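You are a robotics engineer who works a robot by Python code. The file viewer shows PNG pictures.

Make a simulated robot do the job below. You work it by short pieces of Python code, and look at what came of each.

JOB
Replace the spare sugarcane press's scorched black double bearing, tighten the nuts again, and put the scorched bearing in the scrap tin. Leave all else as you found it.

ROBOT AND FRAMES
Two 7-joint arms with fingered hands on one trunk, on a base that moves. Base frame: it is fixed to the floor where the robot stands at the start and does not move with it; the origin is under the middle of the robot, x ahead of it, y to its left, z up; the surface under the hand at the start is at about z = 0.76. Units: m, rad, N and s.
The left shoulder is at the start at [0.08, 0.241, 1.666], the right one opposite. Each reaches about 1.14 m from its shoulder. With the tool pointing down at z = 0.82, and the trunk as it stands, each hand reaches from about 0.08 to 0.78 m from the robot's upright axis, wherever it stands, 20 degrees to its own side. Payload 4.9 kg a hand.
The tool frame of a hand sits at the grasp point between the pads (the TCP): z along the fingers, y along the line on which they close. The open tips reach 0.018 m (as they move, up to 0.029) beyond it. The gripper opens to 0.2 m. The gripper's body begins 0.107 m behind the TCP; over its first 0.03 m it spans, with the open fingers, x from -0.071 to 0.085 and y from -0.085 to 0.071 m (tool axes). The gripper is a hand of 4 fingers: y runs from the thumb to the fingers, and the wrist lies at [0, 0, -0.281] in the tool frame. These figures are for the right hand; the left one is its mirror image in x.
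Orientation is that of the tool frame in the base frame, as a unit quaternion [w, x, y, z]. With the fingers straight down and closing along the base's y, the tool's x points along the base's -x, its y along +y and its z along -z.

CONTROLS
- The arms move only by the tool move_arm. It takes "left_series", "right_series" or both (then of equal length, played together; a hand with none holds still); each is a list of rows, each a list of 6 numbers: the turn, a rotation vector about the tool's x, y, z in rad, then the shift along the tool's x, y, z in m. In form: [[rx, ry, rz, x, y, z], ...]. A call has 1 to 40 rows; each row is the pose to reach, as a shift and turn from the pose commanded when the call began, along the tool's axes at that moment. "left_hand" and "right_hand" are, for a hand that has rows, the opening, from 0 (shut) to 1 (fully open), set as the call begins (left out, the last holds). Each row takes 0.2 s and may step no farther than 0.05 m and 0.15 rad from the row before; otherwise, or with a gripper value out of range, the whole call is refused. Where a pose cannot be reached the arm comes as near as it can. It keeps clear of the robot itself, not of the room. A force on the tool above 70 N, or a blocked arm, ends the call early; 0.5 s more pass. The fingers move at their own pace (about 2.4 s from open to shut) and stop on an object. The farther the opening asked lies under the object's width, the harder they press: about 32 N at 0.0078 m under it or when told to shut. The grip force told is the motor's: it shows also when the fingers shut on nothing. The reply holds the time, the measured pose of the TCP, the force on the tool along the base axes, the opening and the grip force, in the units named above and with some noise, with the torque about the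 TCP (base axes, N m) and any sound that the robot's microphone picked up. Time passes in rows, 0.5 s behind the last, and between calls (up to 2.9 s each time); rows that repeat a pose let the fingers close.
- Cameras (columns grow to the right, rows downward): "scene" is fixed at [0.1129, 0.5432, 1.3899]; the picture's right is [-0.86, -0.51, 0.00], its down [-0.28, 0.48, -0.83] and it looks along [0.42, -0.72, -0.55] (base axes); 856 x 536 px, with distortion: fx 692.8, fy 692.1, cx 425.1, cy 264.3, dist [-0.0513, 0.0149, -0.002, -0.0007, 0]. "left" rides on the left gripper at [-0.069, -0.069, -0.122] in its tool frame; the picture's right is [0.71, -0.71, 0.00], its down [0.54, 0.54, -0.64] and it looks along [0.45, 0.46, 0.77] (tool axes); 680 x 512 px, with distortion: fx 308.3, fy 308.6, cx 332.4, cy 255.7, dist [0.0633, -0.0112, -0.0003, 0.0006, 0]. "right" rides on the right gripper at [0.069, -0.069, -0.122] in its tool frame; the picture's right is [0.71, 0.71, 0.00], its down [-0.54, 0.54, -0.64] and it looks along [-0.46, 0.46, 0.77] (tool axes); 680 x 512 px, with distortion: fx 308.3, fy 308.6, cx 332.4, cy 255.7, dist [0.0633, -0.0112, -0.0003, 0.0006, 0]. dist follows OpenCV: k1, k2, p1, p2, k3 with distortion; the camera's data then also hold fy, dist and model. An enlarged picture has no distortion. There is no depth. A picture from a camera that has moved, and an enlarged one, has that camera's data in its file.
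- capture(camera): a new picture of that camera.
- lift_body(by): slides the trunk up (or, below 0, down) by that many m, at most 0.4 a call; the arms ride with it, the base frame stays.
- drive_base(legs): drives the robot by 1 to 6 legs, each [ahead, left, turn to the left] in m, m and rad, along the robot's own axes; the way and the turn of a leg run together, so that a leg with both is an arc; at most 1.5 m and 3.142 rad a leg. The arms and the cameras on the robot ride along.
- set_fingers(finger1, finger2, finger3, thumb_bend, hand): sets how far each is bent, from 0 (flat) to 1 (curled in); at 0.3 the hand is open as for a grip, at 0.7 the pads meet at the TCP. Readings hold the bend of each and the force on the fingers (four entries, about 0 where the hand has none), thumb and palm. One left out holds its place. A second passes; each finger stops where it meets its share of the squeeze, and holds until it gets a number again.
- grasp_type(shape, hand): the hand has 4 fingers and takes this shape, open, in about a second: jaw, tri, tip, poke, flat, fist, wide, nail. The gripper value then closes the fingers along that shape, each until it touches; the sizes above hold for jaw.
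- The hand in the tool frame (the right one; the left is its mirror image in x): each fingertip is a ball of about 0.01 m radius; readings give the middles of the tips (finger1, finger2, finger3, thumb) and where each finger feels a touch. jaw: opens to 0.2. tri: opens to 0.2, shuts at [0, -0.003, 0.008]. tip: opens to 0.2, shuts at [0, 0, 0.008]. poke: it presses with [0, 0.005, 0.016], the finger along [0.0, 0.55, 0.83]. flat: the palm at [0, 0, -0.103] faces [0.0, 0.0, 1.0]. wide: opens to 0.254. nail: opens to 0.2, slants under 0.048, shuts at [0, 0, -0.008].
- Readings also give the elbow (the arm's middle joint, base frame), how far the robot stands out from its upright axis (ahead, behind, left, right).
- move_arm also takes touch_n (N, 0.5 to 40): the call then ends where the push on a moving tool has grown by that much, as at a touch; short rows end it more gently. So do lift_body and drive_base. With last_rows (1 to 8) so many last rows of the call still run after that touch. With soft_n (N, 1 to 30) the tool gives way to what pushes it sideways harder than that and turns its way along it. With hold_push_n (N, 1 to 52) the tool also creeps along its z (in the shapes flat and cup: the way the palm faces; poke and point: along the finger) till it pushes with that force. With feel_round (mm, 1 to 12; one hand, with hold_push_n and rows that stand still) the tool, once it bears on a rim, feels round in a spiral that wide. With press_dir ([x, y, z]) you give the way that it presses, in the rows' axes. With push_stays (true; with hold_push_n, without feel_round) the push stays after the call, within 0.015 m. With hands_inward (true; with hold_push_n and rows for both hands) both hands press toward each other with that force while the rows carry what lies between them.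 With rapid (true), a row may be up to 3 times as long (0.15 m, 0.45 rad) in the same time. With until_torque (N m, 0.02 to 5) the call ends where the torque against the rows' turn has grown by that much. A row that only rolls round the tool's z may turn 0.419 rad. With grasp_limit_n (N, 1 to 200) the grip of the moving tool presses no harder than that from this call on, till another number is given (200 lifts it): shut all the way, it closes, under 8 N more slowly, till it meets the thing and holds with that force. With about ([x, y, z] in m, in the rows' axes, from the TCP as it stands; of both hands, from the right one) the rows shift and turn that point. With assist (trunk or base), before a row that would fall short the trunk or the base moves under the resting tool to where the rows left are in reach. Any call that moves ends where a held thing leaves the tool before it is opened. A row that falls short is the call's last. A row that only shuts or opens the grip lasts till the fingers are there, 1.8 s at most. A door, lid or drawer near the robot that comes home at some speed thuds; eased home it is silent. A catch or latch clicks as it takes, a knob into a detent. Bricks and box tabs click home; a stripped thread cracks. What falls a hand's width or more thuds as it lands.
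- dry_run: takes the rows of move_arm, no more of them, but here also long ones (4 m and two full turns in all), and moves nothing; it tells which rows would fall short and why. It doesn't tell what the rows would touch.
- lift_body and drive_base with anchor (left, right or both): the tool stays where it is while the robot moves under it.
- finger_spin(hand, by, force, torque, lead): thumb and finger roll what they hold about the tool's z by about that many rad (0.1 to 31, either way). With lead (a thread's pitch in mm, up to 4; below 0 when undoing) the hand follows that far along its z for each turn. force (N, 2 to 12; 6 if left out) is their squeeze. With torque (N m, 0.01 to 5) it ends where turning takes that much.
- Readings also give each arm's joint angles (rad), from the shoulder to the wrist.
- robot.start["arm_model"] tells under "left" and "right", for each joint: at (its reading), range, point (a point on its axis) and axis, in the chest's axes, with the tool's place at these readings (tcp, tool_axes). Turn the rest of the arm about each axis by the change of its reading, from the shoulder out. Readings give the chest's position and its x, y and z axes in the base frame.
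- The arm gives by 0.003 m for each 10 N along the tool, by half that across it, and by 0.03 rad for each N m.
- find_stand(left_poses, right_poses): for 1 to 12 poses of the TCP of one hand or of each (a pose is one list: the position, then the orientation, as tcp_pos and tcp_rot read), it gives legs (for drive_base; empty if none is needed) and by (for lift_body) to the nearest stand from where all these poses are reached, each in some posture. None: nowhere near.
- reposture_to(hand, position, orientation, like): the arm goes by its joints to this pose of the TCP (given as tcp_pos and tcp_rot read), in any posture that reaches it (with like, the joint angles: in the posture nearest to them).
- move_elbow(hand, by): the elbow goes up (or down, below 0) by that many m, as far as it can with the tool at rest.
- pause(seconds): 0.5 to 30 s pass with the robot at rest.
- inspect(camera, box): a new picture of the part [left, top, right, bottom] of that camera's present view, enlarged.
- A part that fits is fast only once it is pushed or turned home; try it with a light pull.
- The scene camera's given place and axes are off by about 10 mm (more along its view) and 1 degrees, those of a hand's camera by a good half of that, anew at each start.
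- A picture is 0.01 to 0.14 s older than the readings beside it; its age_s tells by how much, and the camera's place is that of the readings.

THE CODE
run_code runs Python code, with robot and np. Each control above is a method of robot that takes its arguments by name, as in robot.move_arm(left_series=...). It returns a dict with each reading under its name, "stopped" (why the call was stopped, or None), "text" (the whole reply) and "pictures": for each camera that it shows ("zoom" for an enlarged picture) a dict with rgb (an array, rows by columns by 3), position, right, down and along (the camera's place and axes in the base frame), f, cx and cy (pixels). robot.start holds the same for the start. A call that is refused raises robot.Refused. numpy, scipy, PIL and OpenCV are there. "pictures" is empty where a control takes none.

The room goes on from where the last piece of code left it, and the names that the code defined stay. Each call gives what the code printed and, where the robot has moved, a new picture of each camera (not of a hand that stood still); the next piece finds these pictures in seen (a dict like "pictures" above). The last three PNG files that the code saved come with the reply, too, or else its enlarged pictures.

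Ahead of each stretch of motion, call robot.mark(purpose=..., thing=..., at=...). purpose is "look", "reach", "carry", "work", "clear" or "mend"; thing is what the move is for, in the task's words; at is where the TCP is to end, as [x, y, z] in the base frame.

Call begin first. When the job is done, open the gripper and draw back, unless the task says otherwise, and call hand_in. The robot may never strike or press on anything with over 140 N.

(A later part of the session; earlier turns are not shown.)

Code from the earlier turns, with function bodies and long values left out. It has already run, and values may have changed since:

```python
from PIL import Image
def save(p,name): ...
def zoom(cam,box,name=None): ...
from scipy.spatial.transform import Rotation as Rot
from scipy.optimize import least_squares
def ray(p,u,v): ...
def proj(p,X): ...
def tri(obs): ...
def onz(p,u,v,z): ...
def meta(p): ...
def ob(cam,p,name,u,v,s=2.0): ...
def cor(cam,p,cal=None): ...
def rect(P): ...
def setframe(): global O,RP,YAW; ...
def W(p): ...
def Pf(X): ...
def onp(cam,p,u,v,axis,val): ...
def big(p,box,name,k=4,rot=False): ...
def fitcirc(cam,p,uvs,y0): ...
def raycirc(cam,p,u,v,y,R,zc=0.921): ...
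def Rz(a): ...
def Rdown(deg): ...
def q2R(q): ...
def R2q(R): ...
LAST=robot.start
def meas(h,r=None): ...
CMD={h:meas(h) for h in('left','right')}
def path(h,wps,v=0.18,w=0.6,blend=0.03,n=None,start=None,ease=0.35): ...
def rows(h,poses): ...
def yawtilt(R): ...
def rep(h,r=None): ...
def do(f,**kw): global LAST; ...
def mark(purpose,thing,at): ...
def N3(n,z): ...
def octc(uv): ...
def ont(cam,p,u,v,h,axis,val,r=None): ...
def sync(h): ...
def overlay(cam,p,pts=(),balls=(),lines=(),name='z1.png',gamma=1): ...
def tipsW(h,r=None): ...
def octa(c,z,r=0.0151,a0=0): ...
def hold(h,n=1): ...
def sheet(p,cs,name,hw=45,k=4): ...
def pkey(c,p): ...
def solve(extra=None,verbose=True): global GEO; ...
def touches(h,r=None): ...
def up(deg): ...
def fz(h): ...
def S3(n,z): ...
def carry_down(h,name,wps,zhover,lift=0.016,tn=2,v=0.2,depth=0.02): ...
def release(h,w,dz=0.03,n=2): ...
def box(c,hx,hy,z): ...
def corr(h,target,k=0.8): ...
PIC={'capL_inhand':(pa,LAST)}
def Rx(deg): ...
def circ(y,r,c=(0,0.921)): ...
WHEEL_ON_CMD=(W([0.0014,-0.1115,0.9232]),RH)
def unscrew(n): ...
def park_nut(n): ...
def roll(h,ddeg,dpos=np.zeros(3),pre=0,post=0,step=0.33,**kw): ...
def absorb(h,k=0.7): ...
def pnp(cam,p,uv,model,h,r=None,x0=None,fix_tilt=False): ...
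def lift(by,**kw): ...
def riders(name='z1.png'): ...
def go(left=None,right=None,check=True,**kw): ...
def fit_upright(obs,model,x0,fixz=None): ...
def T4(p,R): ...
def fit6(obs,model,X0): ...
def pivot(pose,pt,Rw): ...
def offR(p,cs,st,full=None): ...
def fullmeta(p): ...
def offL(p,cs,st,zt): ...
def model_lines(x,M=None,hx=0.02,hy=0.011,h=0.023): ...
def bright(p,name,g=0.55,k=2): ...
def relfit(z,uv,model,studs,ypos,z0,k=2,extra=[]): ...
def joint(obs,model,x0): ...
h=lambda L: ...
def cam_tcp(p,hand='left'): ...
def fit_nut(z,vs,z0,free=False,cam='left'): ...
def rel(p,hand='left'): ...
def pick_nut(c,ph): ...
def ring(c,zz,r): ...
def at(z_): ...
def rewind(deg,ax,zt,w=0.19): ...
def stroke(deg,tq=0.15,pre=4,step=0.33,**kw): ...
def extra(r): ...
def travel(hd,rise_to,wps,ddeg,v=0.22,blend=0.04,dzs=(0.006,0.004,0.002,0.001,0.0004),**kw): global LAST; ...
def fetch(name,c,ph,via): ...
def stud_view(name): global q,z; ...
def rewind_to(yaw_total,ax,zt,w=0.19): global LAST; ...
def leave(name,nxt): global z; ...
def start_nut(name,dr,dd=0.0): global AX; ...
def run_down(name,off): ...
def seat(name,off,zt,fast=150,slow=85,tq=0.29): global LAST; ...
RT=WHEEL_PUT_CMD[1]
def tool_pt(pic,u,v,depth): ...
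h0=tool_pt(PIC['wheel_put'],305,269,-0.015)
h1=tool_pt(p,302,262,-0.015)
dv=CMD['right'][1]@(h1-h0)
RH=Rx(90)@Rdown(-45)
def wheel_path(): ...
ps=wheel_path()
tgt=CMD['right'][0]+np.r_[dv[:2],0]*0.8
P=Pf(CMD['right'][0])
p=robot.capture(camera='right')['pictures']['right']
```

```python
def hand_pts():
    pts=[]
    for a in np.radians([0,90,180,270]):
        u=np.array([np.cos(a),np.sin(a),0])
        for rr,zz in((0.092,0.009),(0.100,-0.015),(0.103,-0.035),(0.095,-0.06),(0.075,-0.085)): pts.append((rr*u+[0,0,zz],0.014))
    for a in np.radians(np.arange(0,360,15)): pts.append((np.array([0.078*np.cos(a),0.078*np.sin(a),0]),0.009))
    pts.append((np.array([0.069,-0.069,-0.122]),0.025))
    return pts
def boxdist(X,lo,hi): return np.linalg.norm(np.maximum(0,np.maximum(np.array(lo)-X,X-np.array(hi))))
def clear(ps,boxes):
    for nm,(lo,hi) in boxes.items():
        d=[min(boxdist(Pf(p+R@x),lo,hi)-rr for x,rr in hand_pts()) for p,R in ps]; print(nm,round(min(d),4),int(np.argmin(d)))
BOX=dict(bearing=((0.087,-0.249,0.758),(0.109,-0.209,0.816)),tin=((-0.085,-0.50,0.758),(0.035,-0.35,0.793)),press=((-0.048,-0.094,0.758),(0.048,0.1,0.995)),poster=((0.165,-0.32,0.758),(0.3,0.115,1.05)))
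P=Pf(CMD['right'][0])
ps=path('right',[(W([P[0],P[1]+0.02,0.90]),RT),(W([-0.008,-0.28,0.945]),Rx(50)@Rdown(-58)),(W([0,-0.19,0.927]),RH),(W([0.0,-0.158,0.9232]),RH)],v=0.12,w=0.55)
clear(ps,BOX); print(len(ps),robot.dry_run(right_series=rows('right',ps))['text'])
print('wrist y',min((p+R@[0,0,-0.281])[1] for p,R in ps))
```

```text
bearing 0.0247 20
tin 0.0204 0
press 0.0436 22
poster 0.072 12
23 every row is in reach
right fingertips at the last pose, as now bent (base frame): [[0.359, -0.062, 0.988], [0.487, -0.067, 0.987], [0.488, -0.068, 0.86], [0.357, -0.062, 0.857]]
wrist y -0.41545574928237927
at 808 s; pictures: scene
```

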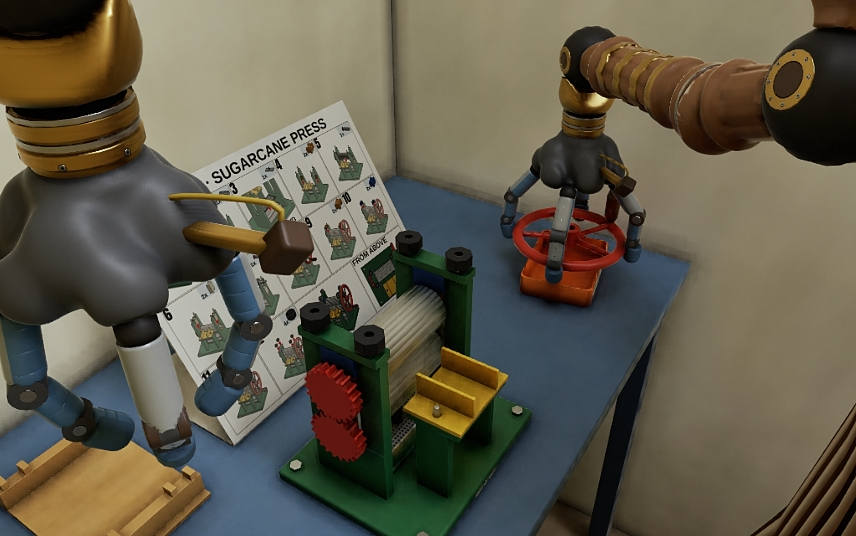

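```python
r=go(right=ps); print(LAST['right_elbow'],LAST['right_joint angles'])
def box_like(pic,cam='right'):
    f0,cx0,cy0=308.3,332.4,255.7; k=pic['f']/f0
    l=cx0-pic['cx']/k; t=cy0-pic['cy']/k; return [l,t,l+680/k,t+513/k]
bx=box_like(PIC['shaft']); print(bx)
z=zoom('right',[215,131,425,289]); print(z['f'],z['cx'],z['cy'])
Image.fromarray(np.hstack([(255*(p['rgb']/255.)**0.7).astype(np.uint8) for p in(PIC['shaft'],z)])).save('z1.png')
```

```text
right t 812.8 P [-0.0009 -0.1588  0.9221] err mm [-0.9 -0.8 -1.1] yaw,tilt -0.25 [ -2.6  -57.24] F [-0.1, 0.5, -2.8] T [0.05, 0.03, 0.02] w 0.1637 gf 25.0 ff [20.7, 17.1, 24.7, 0.0, 25.5, 0.1] stop None
["right joints allow a turn about the tool's z of: [4.363, -1.571]"]
[0.1007, -0.2181, 1.1679] [1.147, -0.096, -0.689, 1.121, 1.3, -1.895, -1.346]
[215.1391465491335, 131.4597014925373, 425.14014825202844, 289.8869277772213]
1006.1 379.7 403.6
at 813 s; pictures: scene, right, z1.png
```

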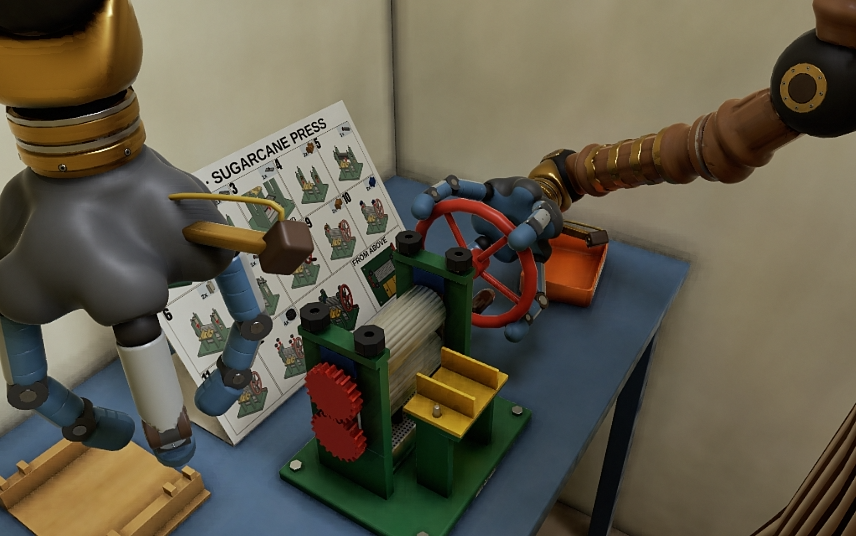

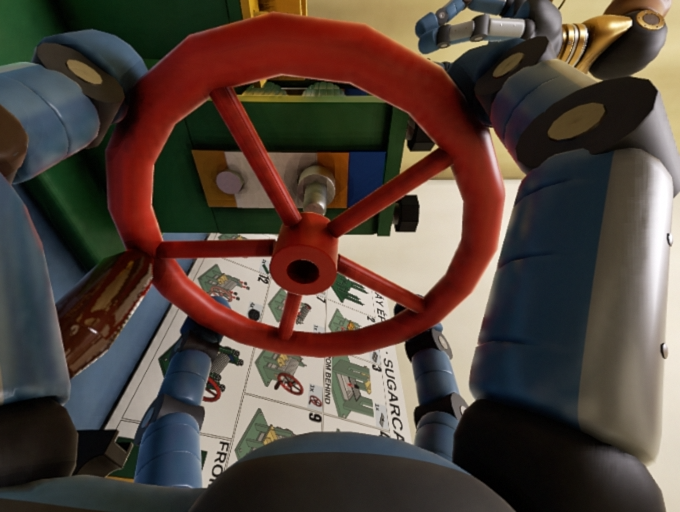

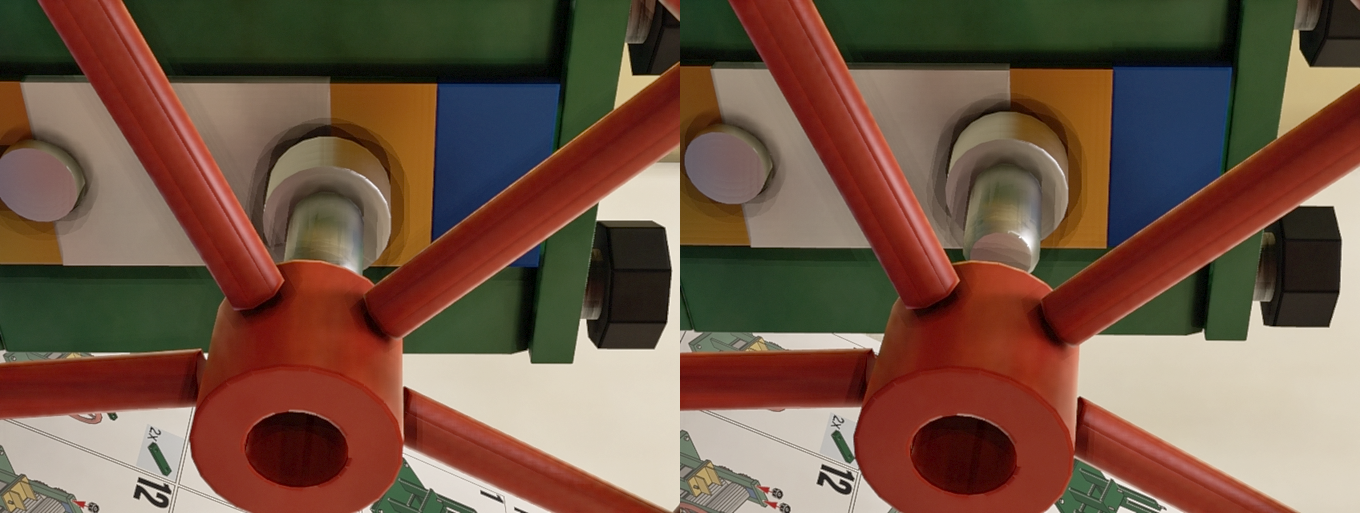

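```python
p=robot.capture(camera='right')['pictures']['right']
def big(pic,name,g=0.75):
    im=Image.fromarray((255*(pic['rgb']/255.)**g).astype(np.uint8)).crop((40,0,540,400)).resize((1500,1200),Image.LANCZOS); im.save(name)
big(PIC['wheel_put'],'z1.png'); big(p,'z2.png'); WNOW=p
print(LAST['right_fingertips'],LAST.get('right_touch'))
```

```text
[[0.0884, -0.0012, 0.0088], [-0.0015, 0.0862, 0.0088], [-0.0918, -0.0021, 0.0086], [0.0007, -0.0947, 0.0083]] [[0.0856, 0.0002, -0.0051], [-0.0015, 0.0848, -0.0055], [-0.0881, -0.0019, -0.0013], [0.0002, -0.089, -0.0017]]
at 813 s; pictures: z1.png, z2.png
```

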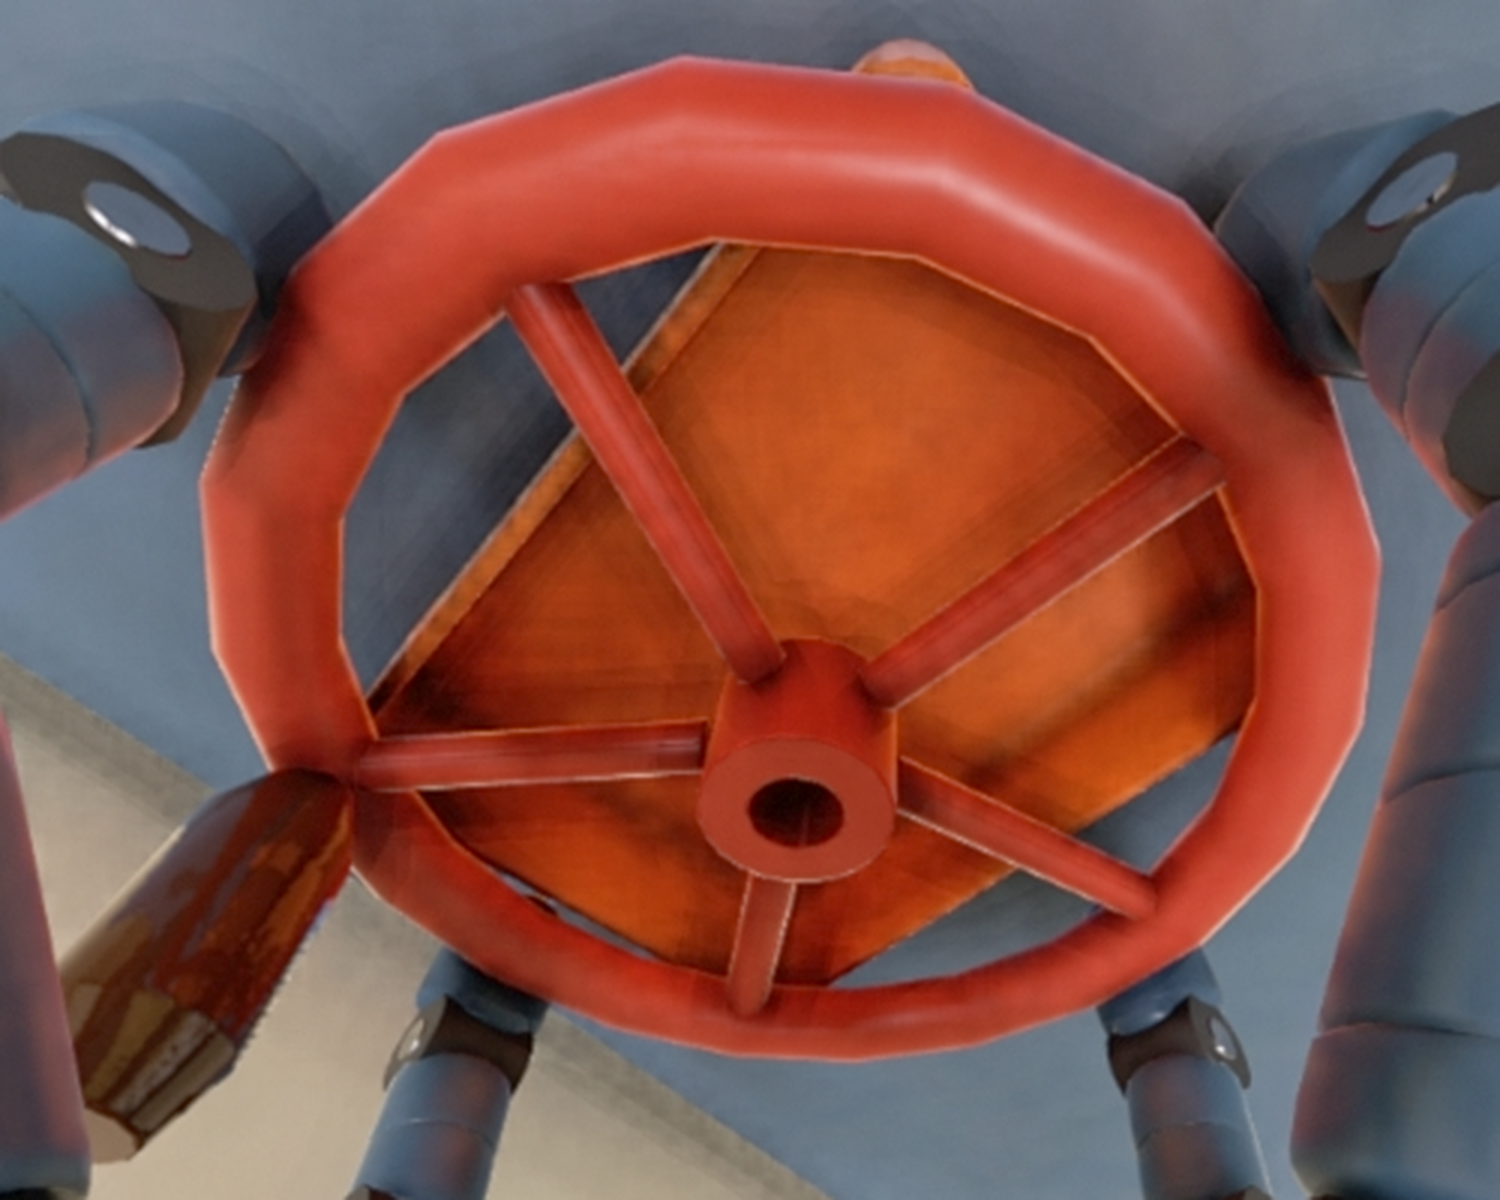

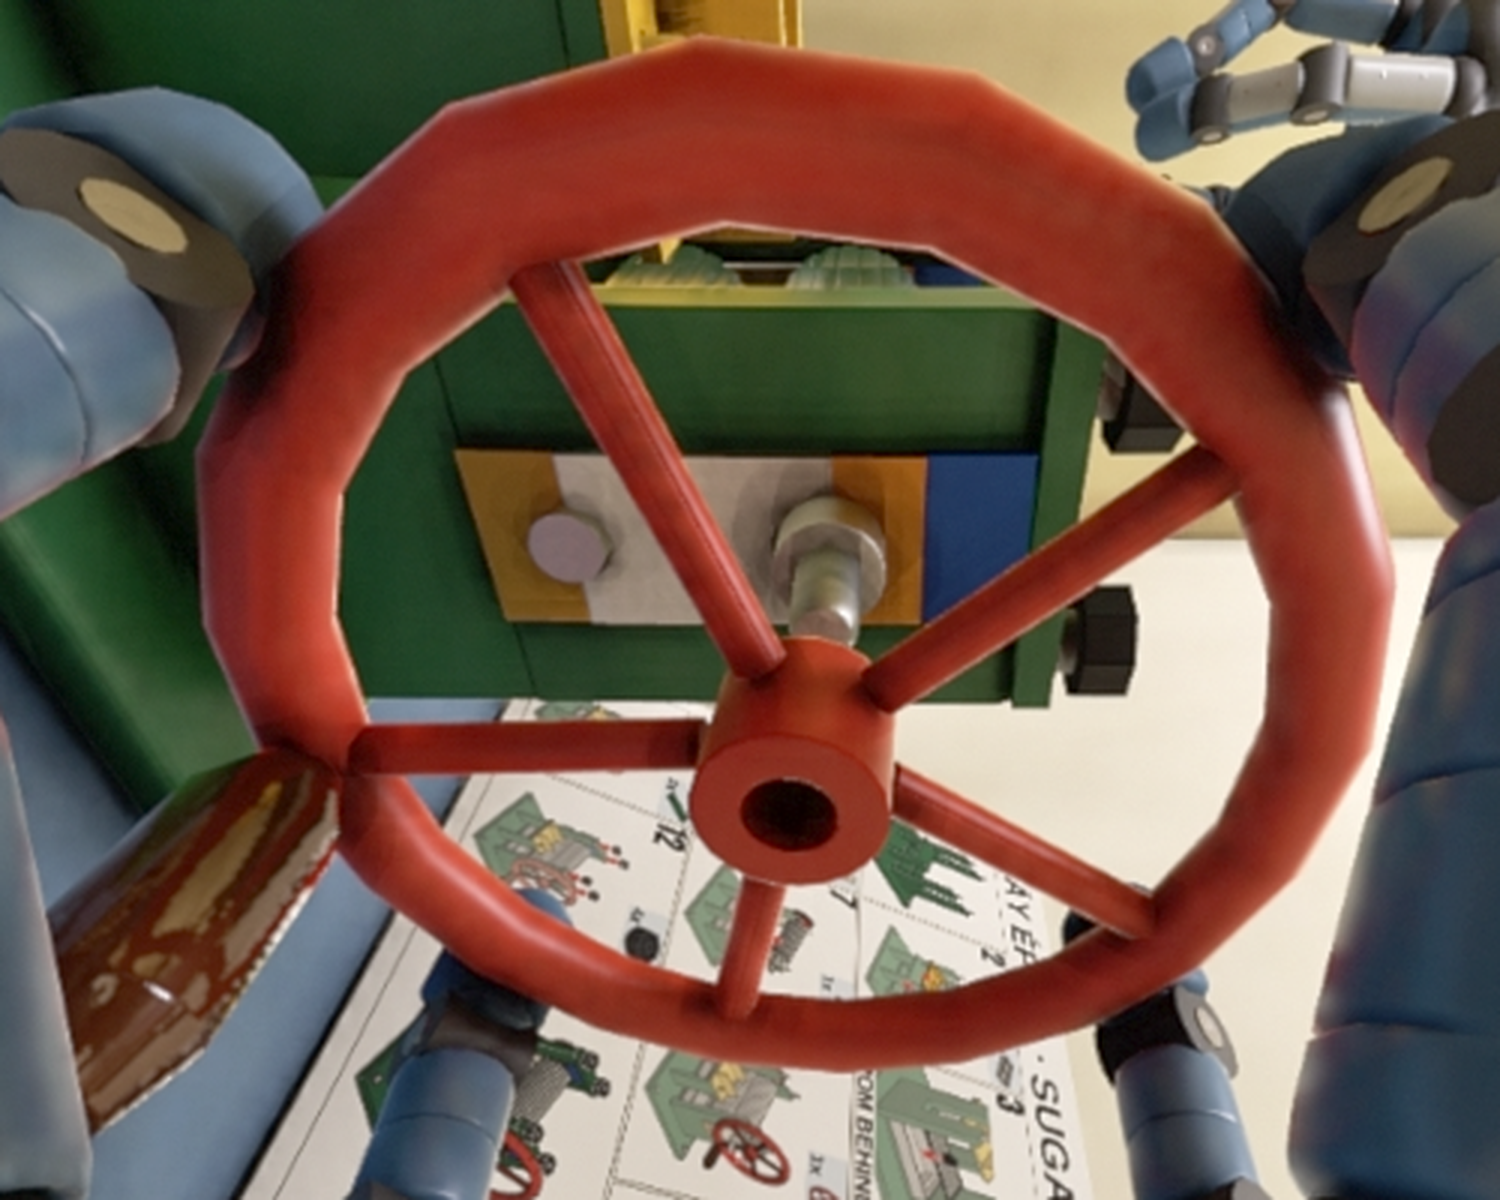

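```python
pairs=[((685,56),(700,35)),((968,88),(980,73)),((437,134),(443,107)),((1184,202),(1206,200)),((201,485),(197,458)),((1380,556),(1393,578)),((1364,724),(1368,752)),((1298,848),(1291,877)),((212,648),(205,625)),((857,1062),(848,1072)),
((718,238),(724,222)),((918,257),(932,247)),((1090,335),(1108,338)),((405,394),(406,373)),((342,520),(340,492)),((342,640),(335,618)),((1256,580),(1273,600)),((1256,700),(1262,735)),((796,812),(790,815))]
cv=lambda q:((q[0]+0.5)/3-0.5+40,(q[1]+0.5)/3-0.5)
def toolcam(pic):
    q=dict(pic); A=np.array([[0.7071,0.7071,0],[-0.5417,0.5417,-0.6428],[-0.4545,0.4545,0.766]]).T
    q['right'],q['down'],q['along']=A.T; q['position']=np.array([0.069,-0.069,-0.122]); return cor('right',q)
zs=[0.003]*10+[-0.003]*8+[-0.019]
Xm=np.array([tool_pt(PIC['wheel_put'],*cv(a),zz) for (a,b),zz in zip(pairs,zs)]); U=np.array([cv(b) for a,b in pairs])
print('ref radii',np.round(np.linalg.norm(Xm[:,:2],axis=1),4),Xm[-1])
tc=toolcam(WNOW)
f=lambda x:(proj(tc,Xm@Rot.from_rotvec(x[3:]).as_matrix().T+x[:3])-U).ravel()
s_=least_squares(f,np.zeros(6),x_scale=0.01); print(np.round(s_.x[:3]*1e3,2),np.round(np.degrees(s_.x[3:]),2),np.round(s_.fun,1))
Rm=CMD['right'][1]; print('press axes: shift',np.round((Rm@s_.x[:3])@RP*1e3,2),'turn',np.round(np.degrees((Rm@s_.x[3:])@RP),2))
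WFIT=s_.x.copy()
print(meas('right')[1][:,2]@RP)
# shaft and hub in the tool frame, now and in the picture taken as it came off
for nm,pic,col,end,hub in(('then',PIC['shaft'],(330,223),None,(297,449)),('now',z,(327,196),(321,259),(284,453))):
    print(nm,Pf(np.array(pic['position'])))
```

```text
ref radii [0.086  0.0855 0.0867 0.0858 0.0893 0.0877 0.0907 0.0931 0.0918 0.1005 0.0709 0.0706 0.0706 0.0709 0.0707 0.0696 0.0699 0.0696 0.0012] [-0.0011 -0.0004 -0.019 ]
[ 0.7  -1.47 -2.47] [-1.98  1.21  1.51] [-0.4  0.   2.5  1.9  0.5 -0.3  0.   1.6  0.2 -0.8  1.1  0.3  2.  -0.2  3.5 -0.4 -0.2 -1.1 -1.6  0.2  0.5  0.3 -0.8  1.1 -1.4 -0.1 -0.9 -0.9 -1.1  1.5 -0.5
  0.3 -2.1 -0.7  0.2 -4.5 -1.6 -0.2]
press axes: shift [-1.53 -2.47 -0.54] turn [ 2.26  1.51 -0.55]
[-0.0006  1.     -0.005 ]
then [-0.0968 -0.2718  0.9224]
now [-0.0967 -0.28    0.9229]
at 813 s; pictures: none, as the robot has not moved
```

```python
FP=[(-0.02,-0.0896,0.942),(0.02,-0.0896,0.942),(-0.02,-0.0896,0.965),(-0.02,-0.0896,0.9215)]
def cam_shift(pic,uv):
    q=cor('right',pic)
    f=lambda d:np.r_[(proj(q,W(np.array(FP)+d))-np.array(uv,float)).ravel(),d/0.002]
    s=least_squares(f,np.zeros(3),x_scale=0.01); print('shift',np.round(s.x*1e3,2),np.round(s.fun[:-3],1)); return s.x
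d0=cam_shift(PIC['shaft'],[(437,84),(432,266),(560,84),(330,80)]); d1=cam_shift(z,[(433,68),(427,247),(551,68),(329,65)])
def hubface(pic,ul,ur,v,D=0.029):
    q=cor('right',pic); o,a=ray(q,ul,v); _,b=ray(q,ur,v); a=a/np.linalg.norm(a); b=b/np.linalg.norm(b); m=(a+b)/np.linalg.norm(a+b)
    return Pf(o+m*D/np.linalg.norm(a-b))
# scale the hub so that it lay on the shaft's axis in the reference
for D in(0.028,0.029,0.030):
    H0=hubface(PIC['shaft'],191,403,447,D)-d0; H1=hubface(z,175,394,451,D)-d1; print(D,np.round(H0,4),np.round(H1,4),np.round((H1-H0)*1e3,2))
print('shaft end',onp('right',z,321,260,0,d1[0])-d1,'collar',onp('right',z,327,203,0,d1[0])-d1,onp('right',PIC['shaft'],327,226,0,d0[0])-d0)
Rw=Rot.from_rotvec(WFIT[3:]).as_matrix(); P_,Rm=meas('right')
print('by the rim fit',np.round(Pf(P_+Rm@(Rw@Xm[-1]+WFIT[:3])),4),'ref in tool',Xm[-1],tool_pt(PIC['shaft'],297,449,-0.019),tool_pt(PIC['wheel_on'],300,321,-0.019),tool_pt(z,284,453,-0.0215))
```

```text
shift [2.27 1.88 1.96] [ 1.  -1.1 -0.7 -0.7  0.8 -1.1 -1.3  2.8]
shift [3.21 2.92 1.52] [ 0.4 -0.8 -0.2 -0.7  1.2 -0.3 -1.5  1.7]
0.028 [-0.0042 -0.1735  0.9205] [-0.0069 -0.1852  0.9201] [ -2.68 -11.75  -0.33]
0.029 [-0.001  -0.1699  0.9201] [-0.0038 -0.1818  0.9197] [ -2.74 -11.84  -0.38]
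0.03 [ 0.0022 -0.1664  0.9197] [-0.0006 -0.1784  0.9192] [ -2.8  -11.93  -0.42]
shaft end [-0.     -0.1277  0.9215] collar [-0.     -0.107   0.9216] [ 0.     -0.1079  0.9213]
by the rim fit [-0.0021 -0.1802  0.9198] ref in tool [-0.0011 -0.0004 -0.019 ] [-0.0004  0.0001 -0.019 ] [-0.0001  0.0003 -0.019 ] [-0.0001 -0.0022 -0.0215]
at 813 s; pictures: none, as the robot has not moved
```

```python
mark('work','handwheel',W([0.001,-0.108,0.922]))
p0,Rs=CMD['right']
Rcor=Rot.from_rotvec(RP@np.radians([-1.9,0,0.5])).as_matrix()
pin=p0+RP@np.array([-0.002,0.003,0])
p1,R1=pivot((p0,Rs),pin,Rcor)
p1=p1+RP@np.array([0.0023,0.023,0.0009]); print(Pf(p1))
RW=R1
r=go(right=path('right',[(p1,RW)],v=0.04),touch_n=3)
z=zoom('right',[215,171,425,329]); print(z['f'],z['cx'],z['cy'],PIC['wheel_on']['f'],PIC['wheel_on']['cx'],PIC['wheel_on']['cy'])
Image.fromarray(np.hstack([(255*(p['rgb']/255.)**0.7).astype(np.uint8) for p in(PIC['wheel_on'],z)])).save('z1.png')
```

```text
[ 0.0023 -0.135   0.9242]
right t 814.6 P [ 0.0016 -0.1345  0.9241] err mm [-0.7  0.5 -0.1] yaw,tilt -1.55 [ -2.14 -57.22] F [-0.1, 0.0, -3.9] T [-0.01, 0.02, 0.03] w 0.1632 gf 25.1 ff [19.9, 16.9, 24.5, 0.0, 26.2, 0.0] stop None
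["right joints allow a turn about the tool's z of: [4.363, -1.571]"]
1005.3 379.7 274.8 993.9 379.5 274.6
at 815 s; pictures: scene, right, z1.png
```

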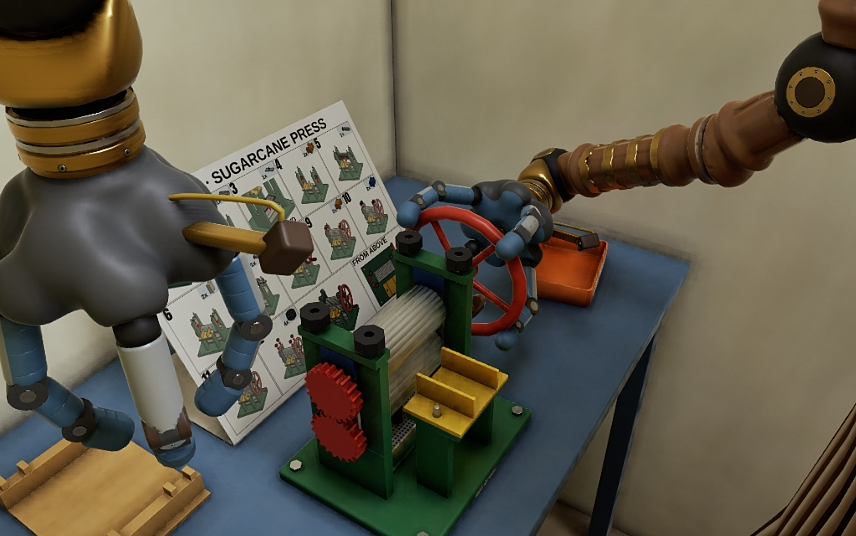

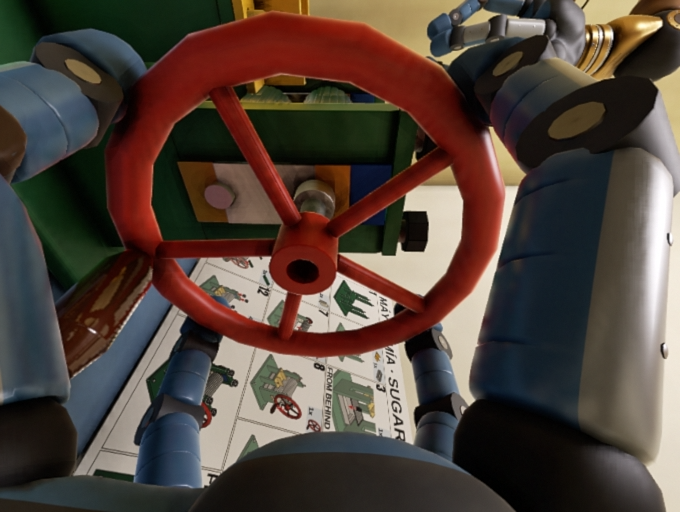

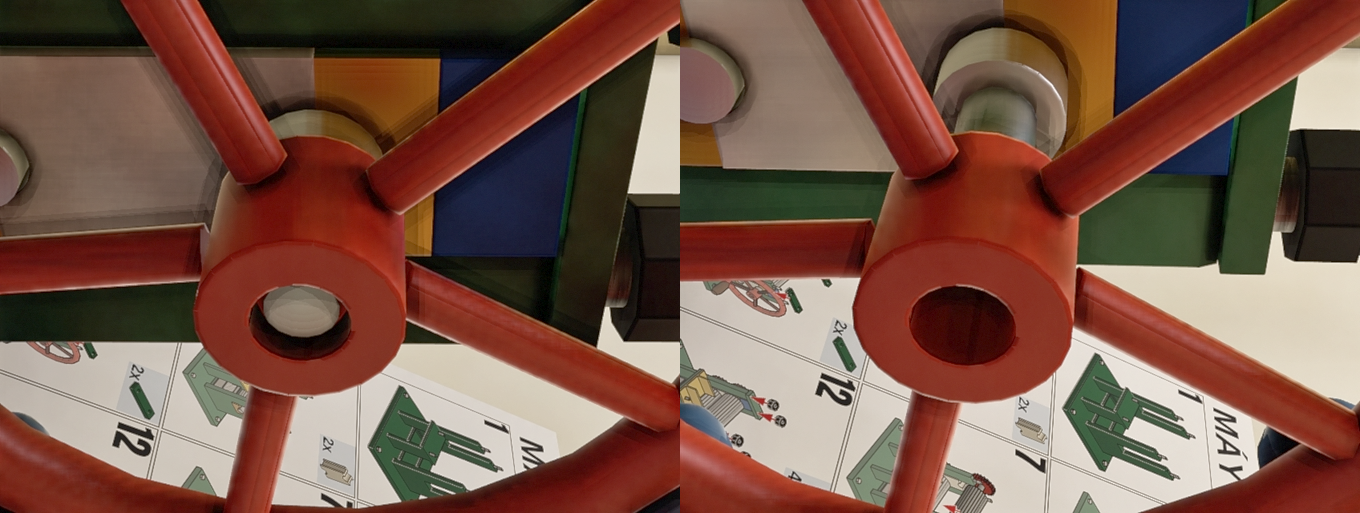

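```python
FP0=FP
q=cor('right',z)
col=onp('right',z,321.5,118,0,0.003); H=hubface(z,173,393,322,0.029); print('collar',col,'hub face',H)
col0=onp('right',PIC['wheel_on'],325,170,0,0.002); H0=hubface(PIC['wheel_on'],193,406,317,0.029); print('ref collar',col0,'ref hub',H0)
print('bearing edge now',onp('right',z,435,173,1,-0.0896),'ref',onp('right',PIC['wheel_on'],433,256,1,-0.0896))
```

```text
collar [ 0.003  -0.0993  0.9228] hub face [ 0.0005 -0.1562  0.9226]
ref collar [ 0.002  -0.0886  0.925 ] ref hub [-0.0001 -0.128   0.9236]
bearing edge now [ 0.0208 -0.0896  0.9436] ref [ 0.0198 -0.0896  0.9439]
at 815 s; pictures: none, as the robot has not moved
```

```python
p0=CMD['right'][0]+RP@np.array([0.0003,0,0.0005]); ey=RP@np.array([0,1.,0])
r=go(right=path('right',[(p0+0.002*ey,RW),(p0+0.027*ey,RW)],n=12,blend=0.001),touch_n=10,grasp_limit_n=32,right_hand=0.0)
z=zoom('right',[215,171,425,329])
Image.fromarray(np.hstack([(255*(p['rgb']/255.)**0.7).astype(np.uint8) for p in(PIC['wheel_on'],z)])).save('z1.png')
print(LAST.get('right_touch'))
```

```text
right t 817.5 P [ 0.0022 -0.1094  0.9254] err mm [-0.5 -1.4  0.7] yaw,tilt -1.65 [ -2.21 -57.22] F [0.1, -1.5, -7.0] T [0.05, 0.01, 0.05] w 0.1618 gf 32.1 ff [23.9, 20.6, 31.7, 0.0, 35.3, 0.0] stop None
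["right joints allow a turn about the tool's z of: [4.363, -1.571]"]
[[0.0859, -0.002, -0.0044], [-0.001, 0.0843, -0.0062], [-0.0876, -0.0028, -0.0019], [0.0002, -0.0906, -0.0021]]
at 818 s; pictures: scene, right, z1.png
```

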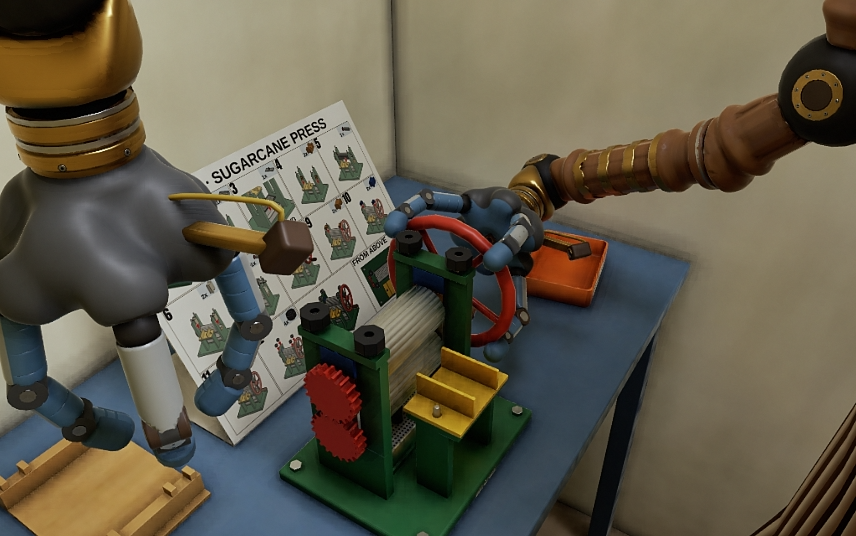

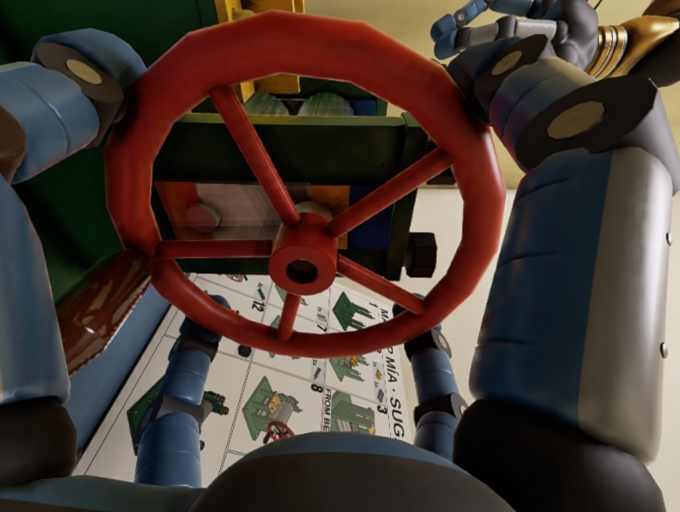

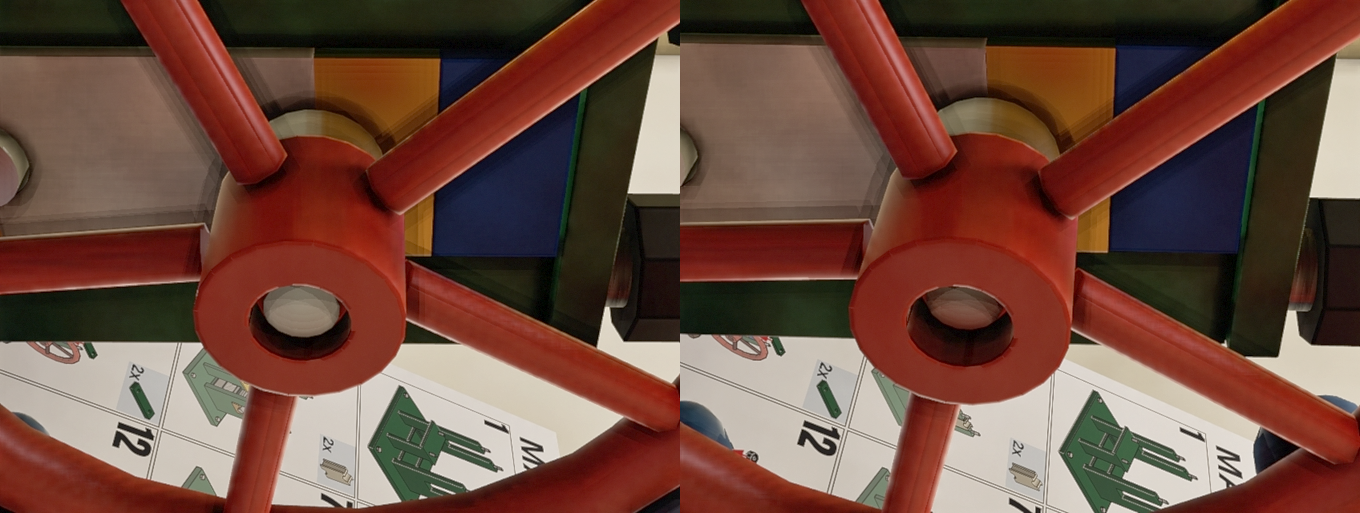

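```python
p0=CMD['right'][0]+[0,0,-0.0007]
r=go(right=[(p0+0.001*k*ey,RW) for k in range(1,13)],touch_n=30)
z=zoom('right',[215,171,425,329])
Image.fromarray(np.hstack([(255*(p['rgb']/255.)**0.7).astype(np.uint8) for p in(PIC['wheel_on'],z)])).save('z1.png')
print(LAST.get('right_touch'))
```

```text
right t 820.3 P [ 0.0027 -0.1037  0.9236] err mm [-0.3 -7.7 -0.4] yaw,tilt -1.67 [ -1.6  -57.21] F [-4.8, -16.7, -3.0] T [-0.5, 0.06, 0.5] w 0.1611 gf 32.3 ff [25.4, 22.6, 28.7, 0.0, 33.6, 0.0] stop None
["right joints allow a turn about the tool's z of: [4.363, -1.571]", 'heard: snap']
[[0.0858, -0.0013, -0.0051], [-0.0016, 0.0839, -0.0073], [-0.0871, -0.003, -0.0018], [0.0001, -0.0896, -0.0038]]
at 820 s; pictures: scene, right, z1.png
```

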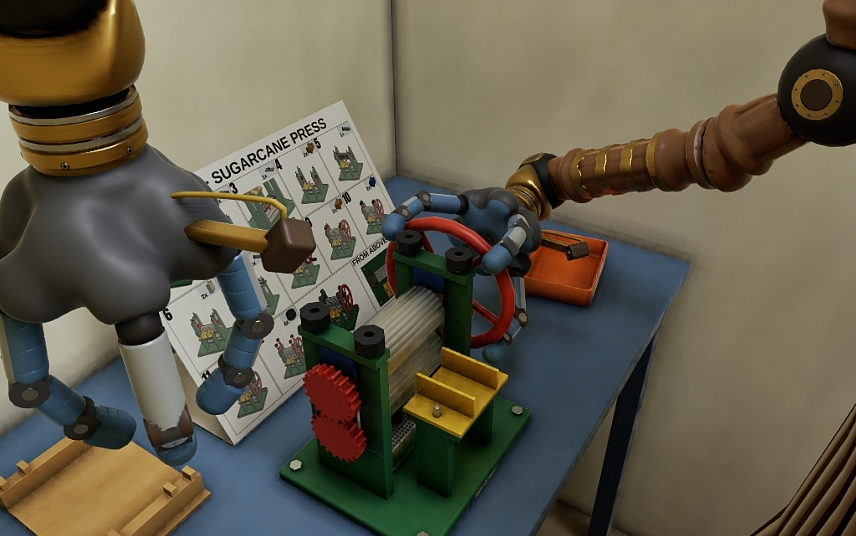

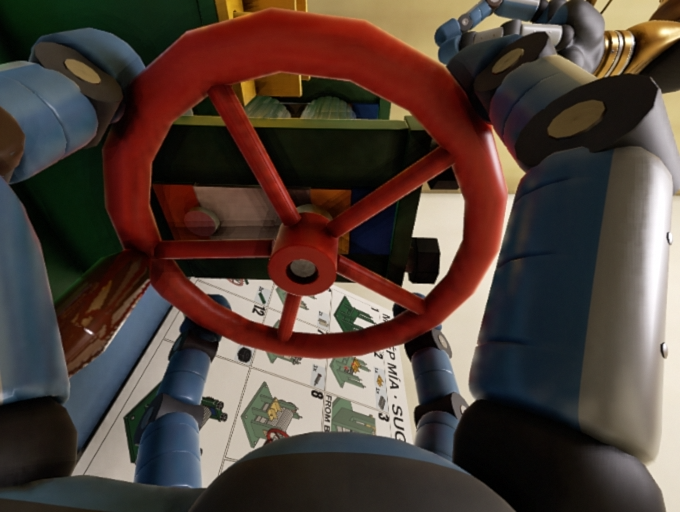

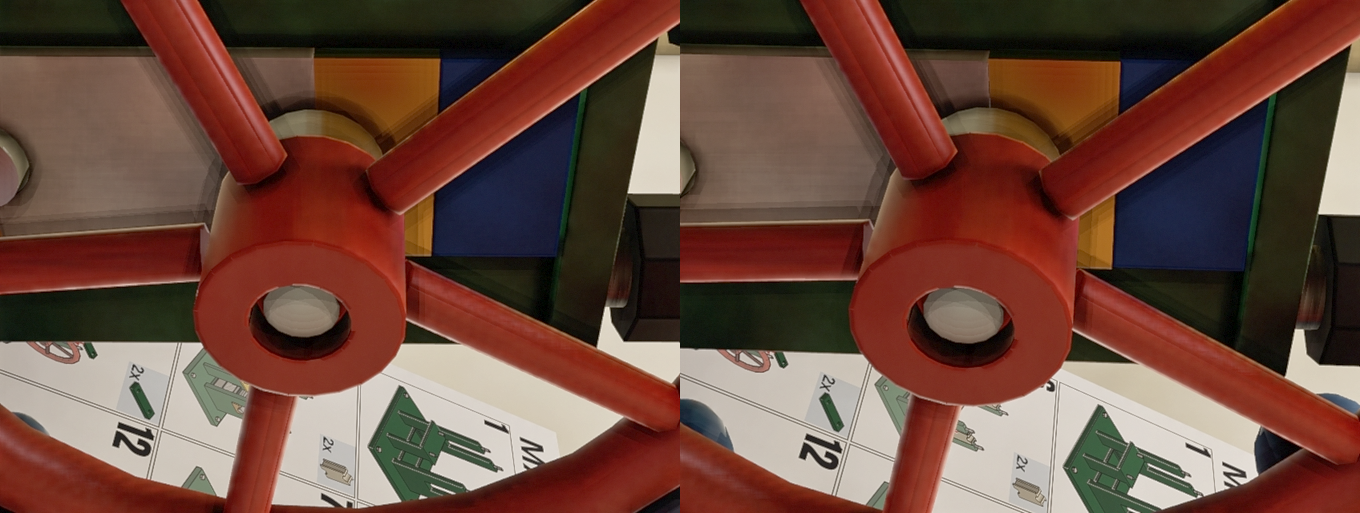

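```python
p0=CMD['right'][0]
r=go(right=path('right',[(p0-0.0072*ey+RP@np.array([-0.0005,0,0]),RW)],n=3))
p0=CMD['right'][0]
r=go(right=[(p0-0.001*k*ey,RW) for k in range(1,8)],touch_n=6)
z=zoom('right',[215,171,425,329])
Image.fromarray(np.hstack([(255*(p['rgb']/255.)**0.7).astype(np.uint8) for p in(PIC['wheel_on'],z)])).save('z1.png')
```

```text
right t 821.1 P [ 0.0019 -0.1047  0.9238] err mm [-0.3 -1.5 -0.2] yaw,tilt -1.55 [ -1.39 -57.21] F [-1.0, -7.4, -2.1] T [-0.4, 0.0, 0.43] w 0.1609 gf 32.2 ff [28.9, 28.1, 31.1, 0.0, 30.8, 0.0] stop None
["right joints allow a turn about the tool's z of: [4.363, -1.571]"]
right t 823.2 P [-0.0001 -0.1065  0.9245] err mm [0. 0. 0.] yaw,tilt -2.0 [ -1.66 -57.19] F [-1.3, 0.1, -1.3] T [-0.42, 0.04, 0.27] w 0.161 gf 31.7 ff [30.4, 29.6, 31.7, 0.1, 31.9, 0.0] stop stopped in row 7 (right hand): the force on the tool changed by as much as was asked; the commanded pose now lies on the row's line, as far along as the tool got
["right joints allow a turn about the tool's z of: [4.363, -1.571]", "stopped in row 7 (right hand): the force on the tool changed by as much as was asked; the commanded pose now lies on the row's line, as far along as the tool got"]
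at 823 s; pictures: scene, z1.png
```

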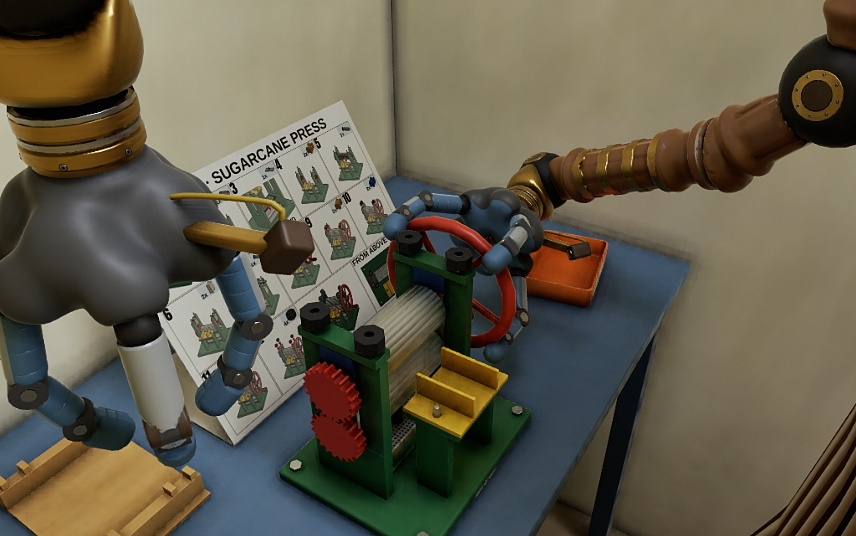

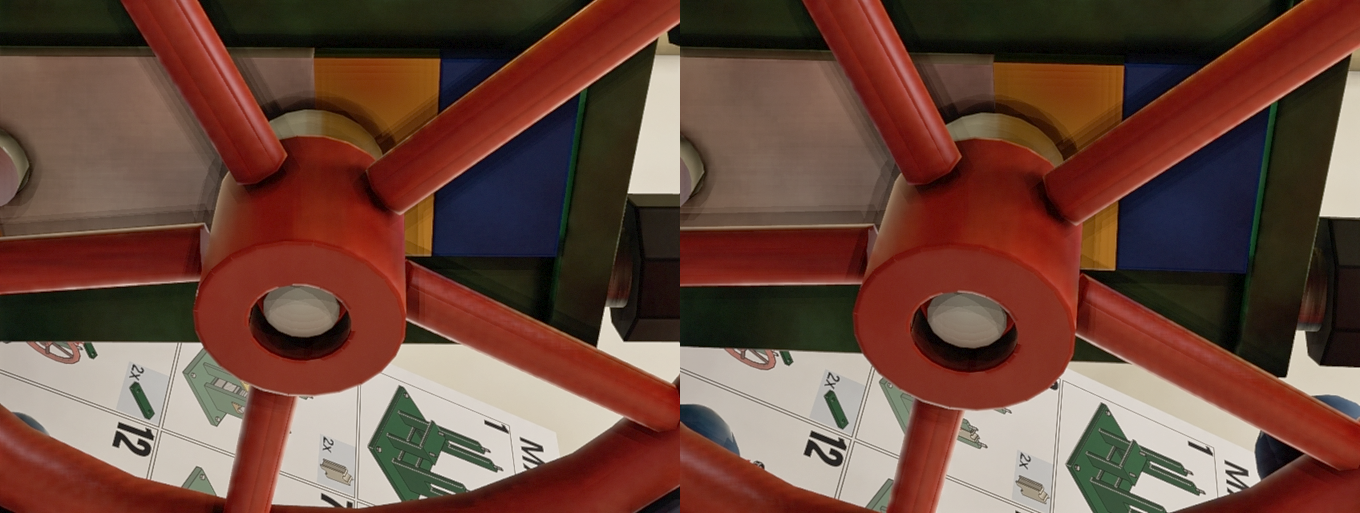

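```python
p0,Rn=CMD['right']
r=go(right=[(p0-0.001*k*ey,Rn) for k in range(1,10)],touch_n=6)
z=zoom('right',[215,171,425,329])
Image.fromarray(np.hstack([(255*(p['rgb']/255.)**0.7).astype(np.uint8) for p in(PIC['wheel_on'],z)])).save('z1.png')
```

```text
right t 825.3 P [ 0.0011 -0.1103  0.9241] err mm [0. 0. 0.] yaw,tilt -1.84 [ -1.48 -57.2 ] F [-1.9, 1.3, -1.3] T [-0.45, 0.05, 0.27] w 0.161 gf 32.2 ff [30.9, 29.8, 31.7, 0.1, 32.1, 0.0] stop stopped in row 8 (right hand): the force on the tool changed by as much as was asked; the commanded pose now lies on the row's line, as far along as the tool got
["right joints allow a turn about the tool's z of: [4.363, -1.571]", "stopped in row 8 (right hand): the force on the tool changed by as much as was asked; the commanded pose now lies on the row's line, as far along as the tool got"]
at 825 s; pictures: scene, right, z1.png
```

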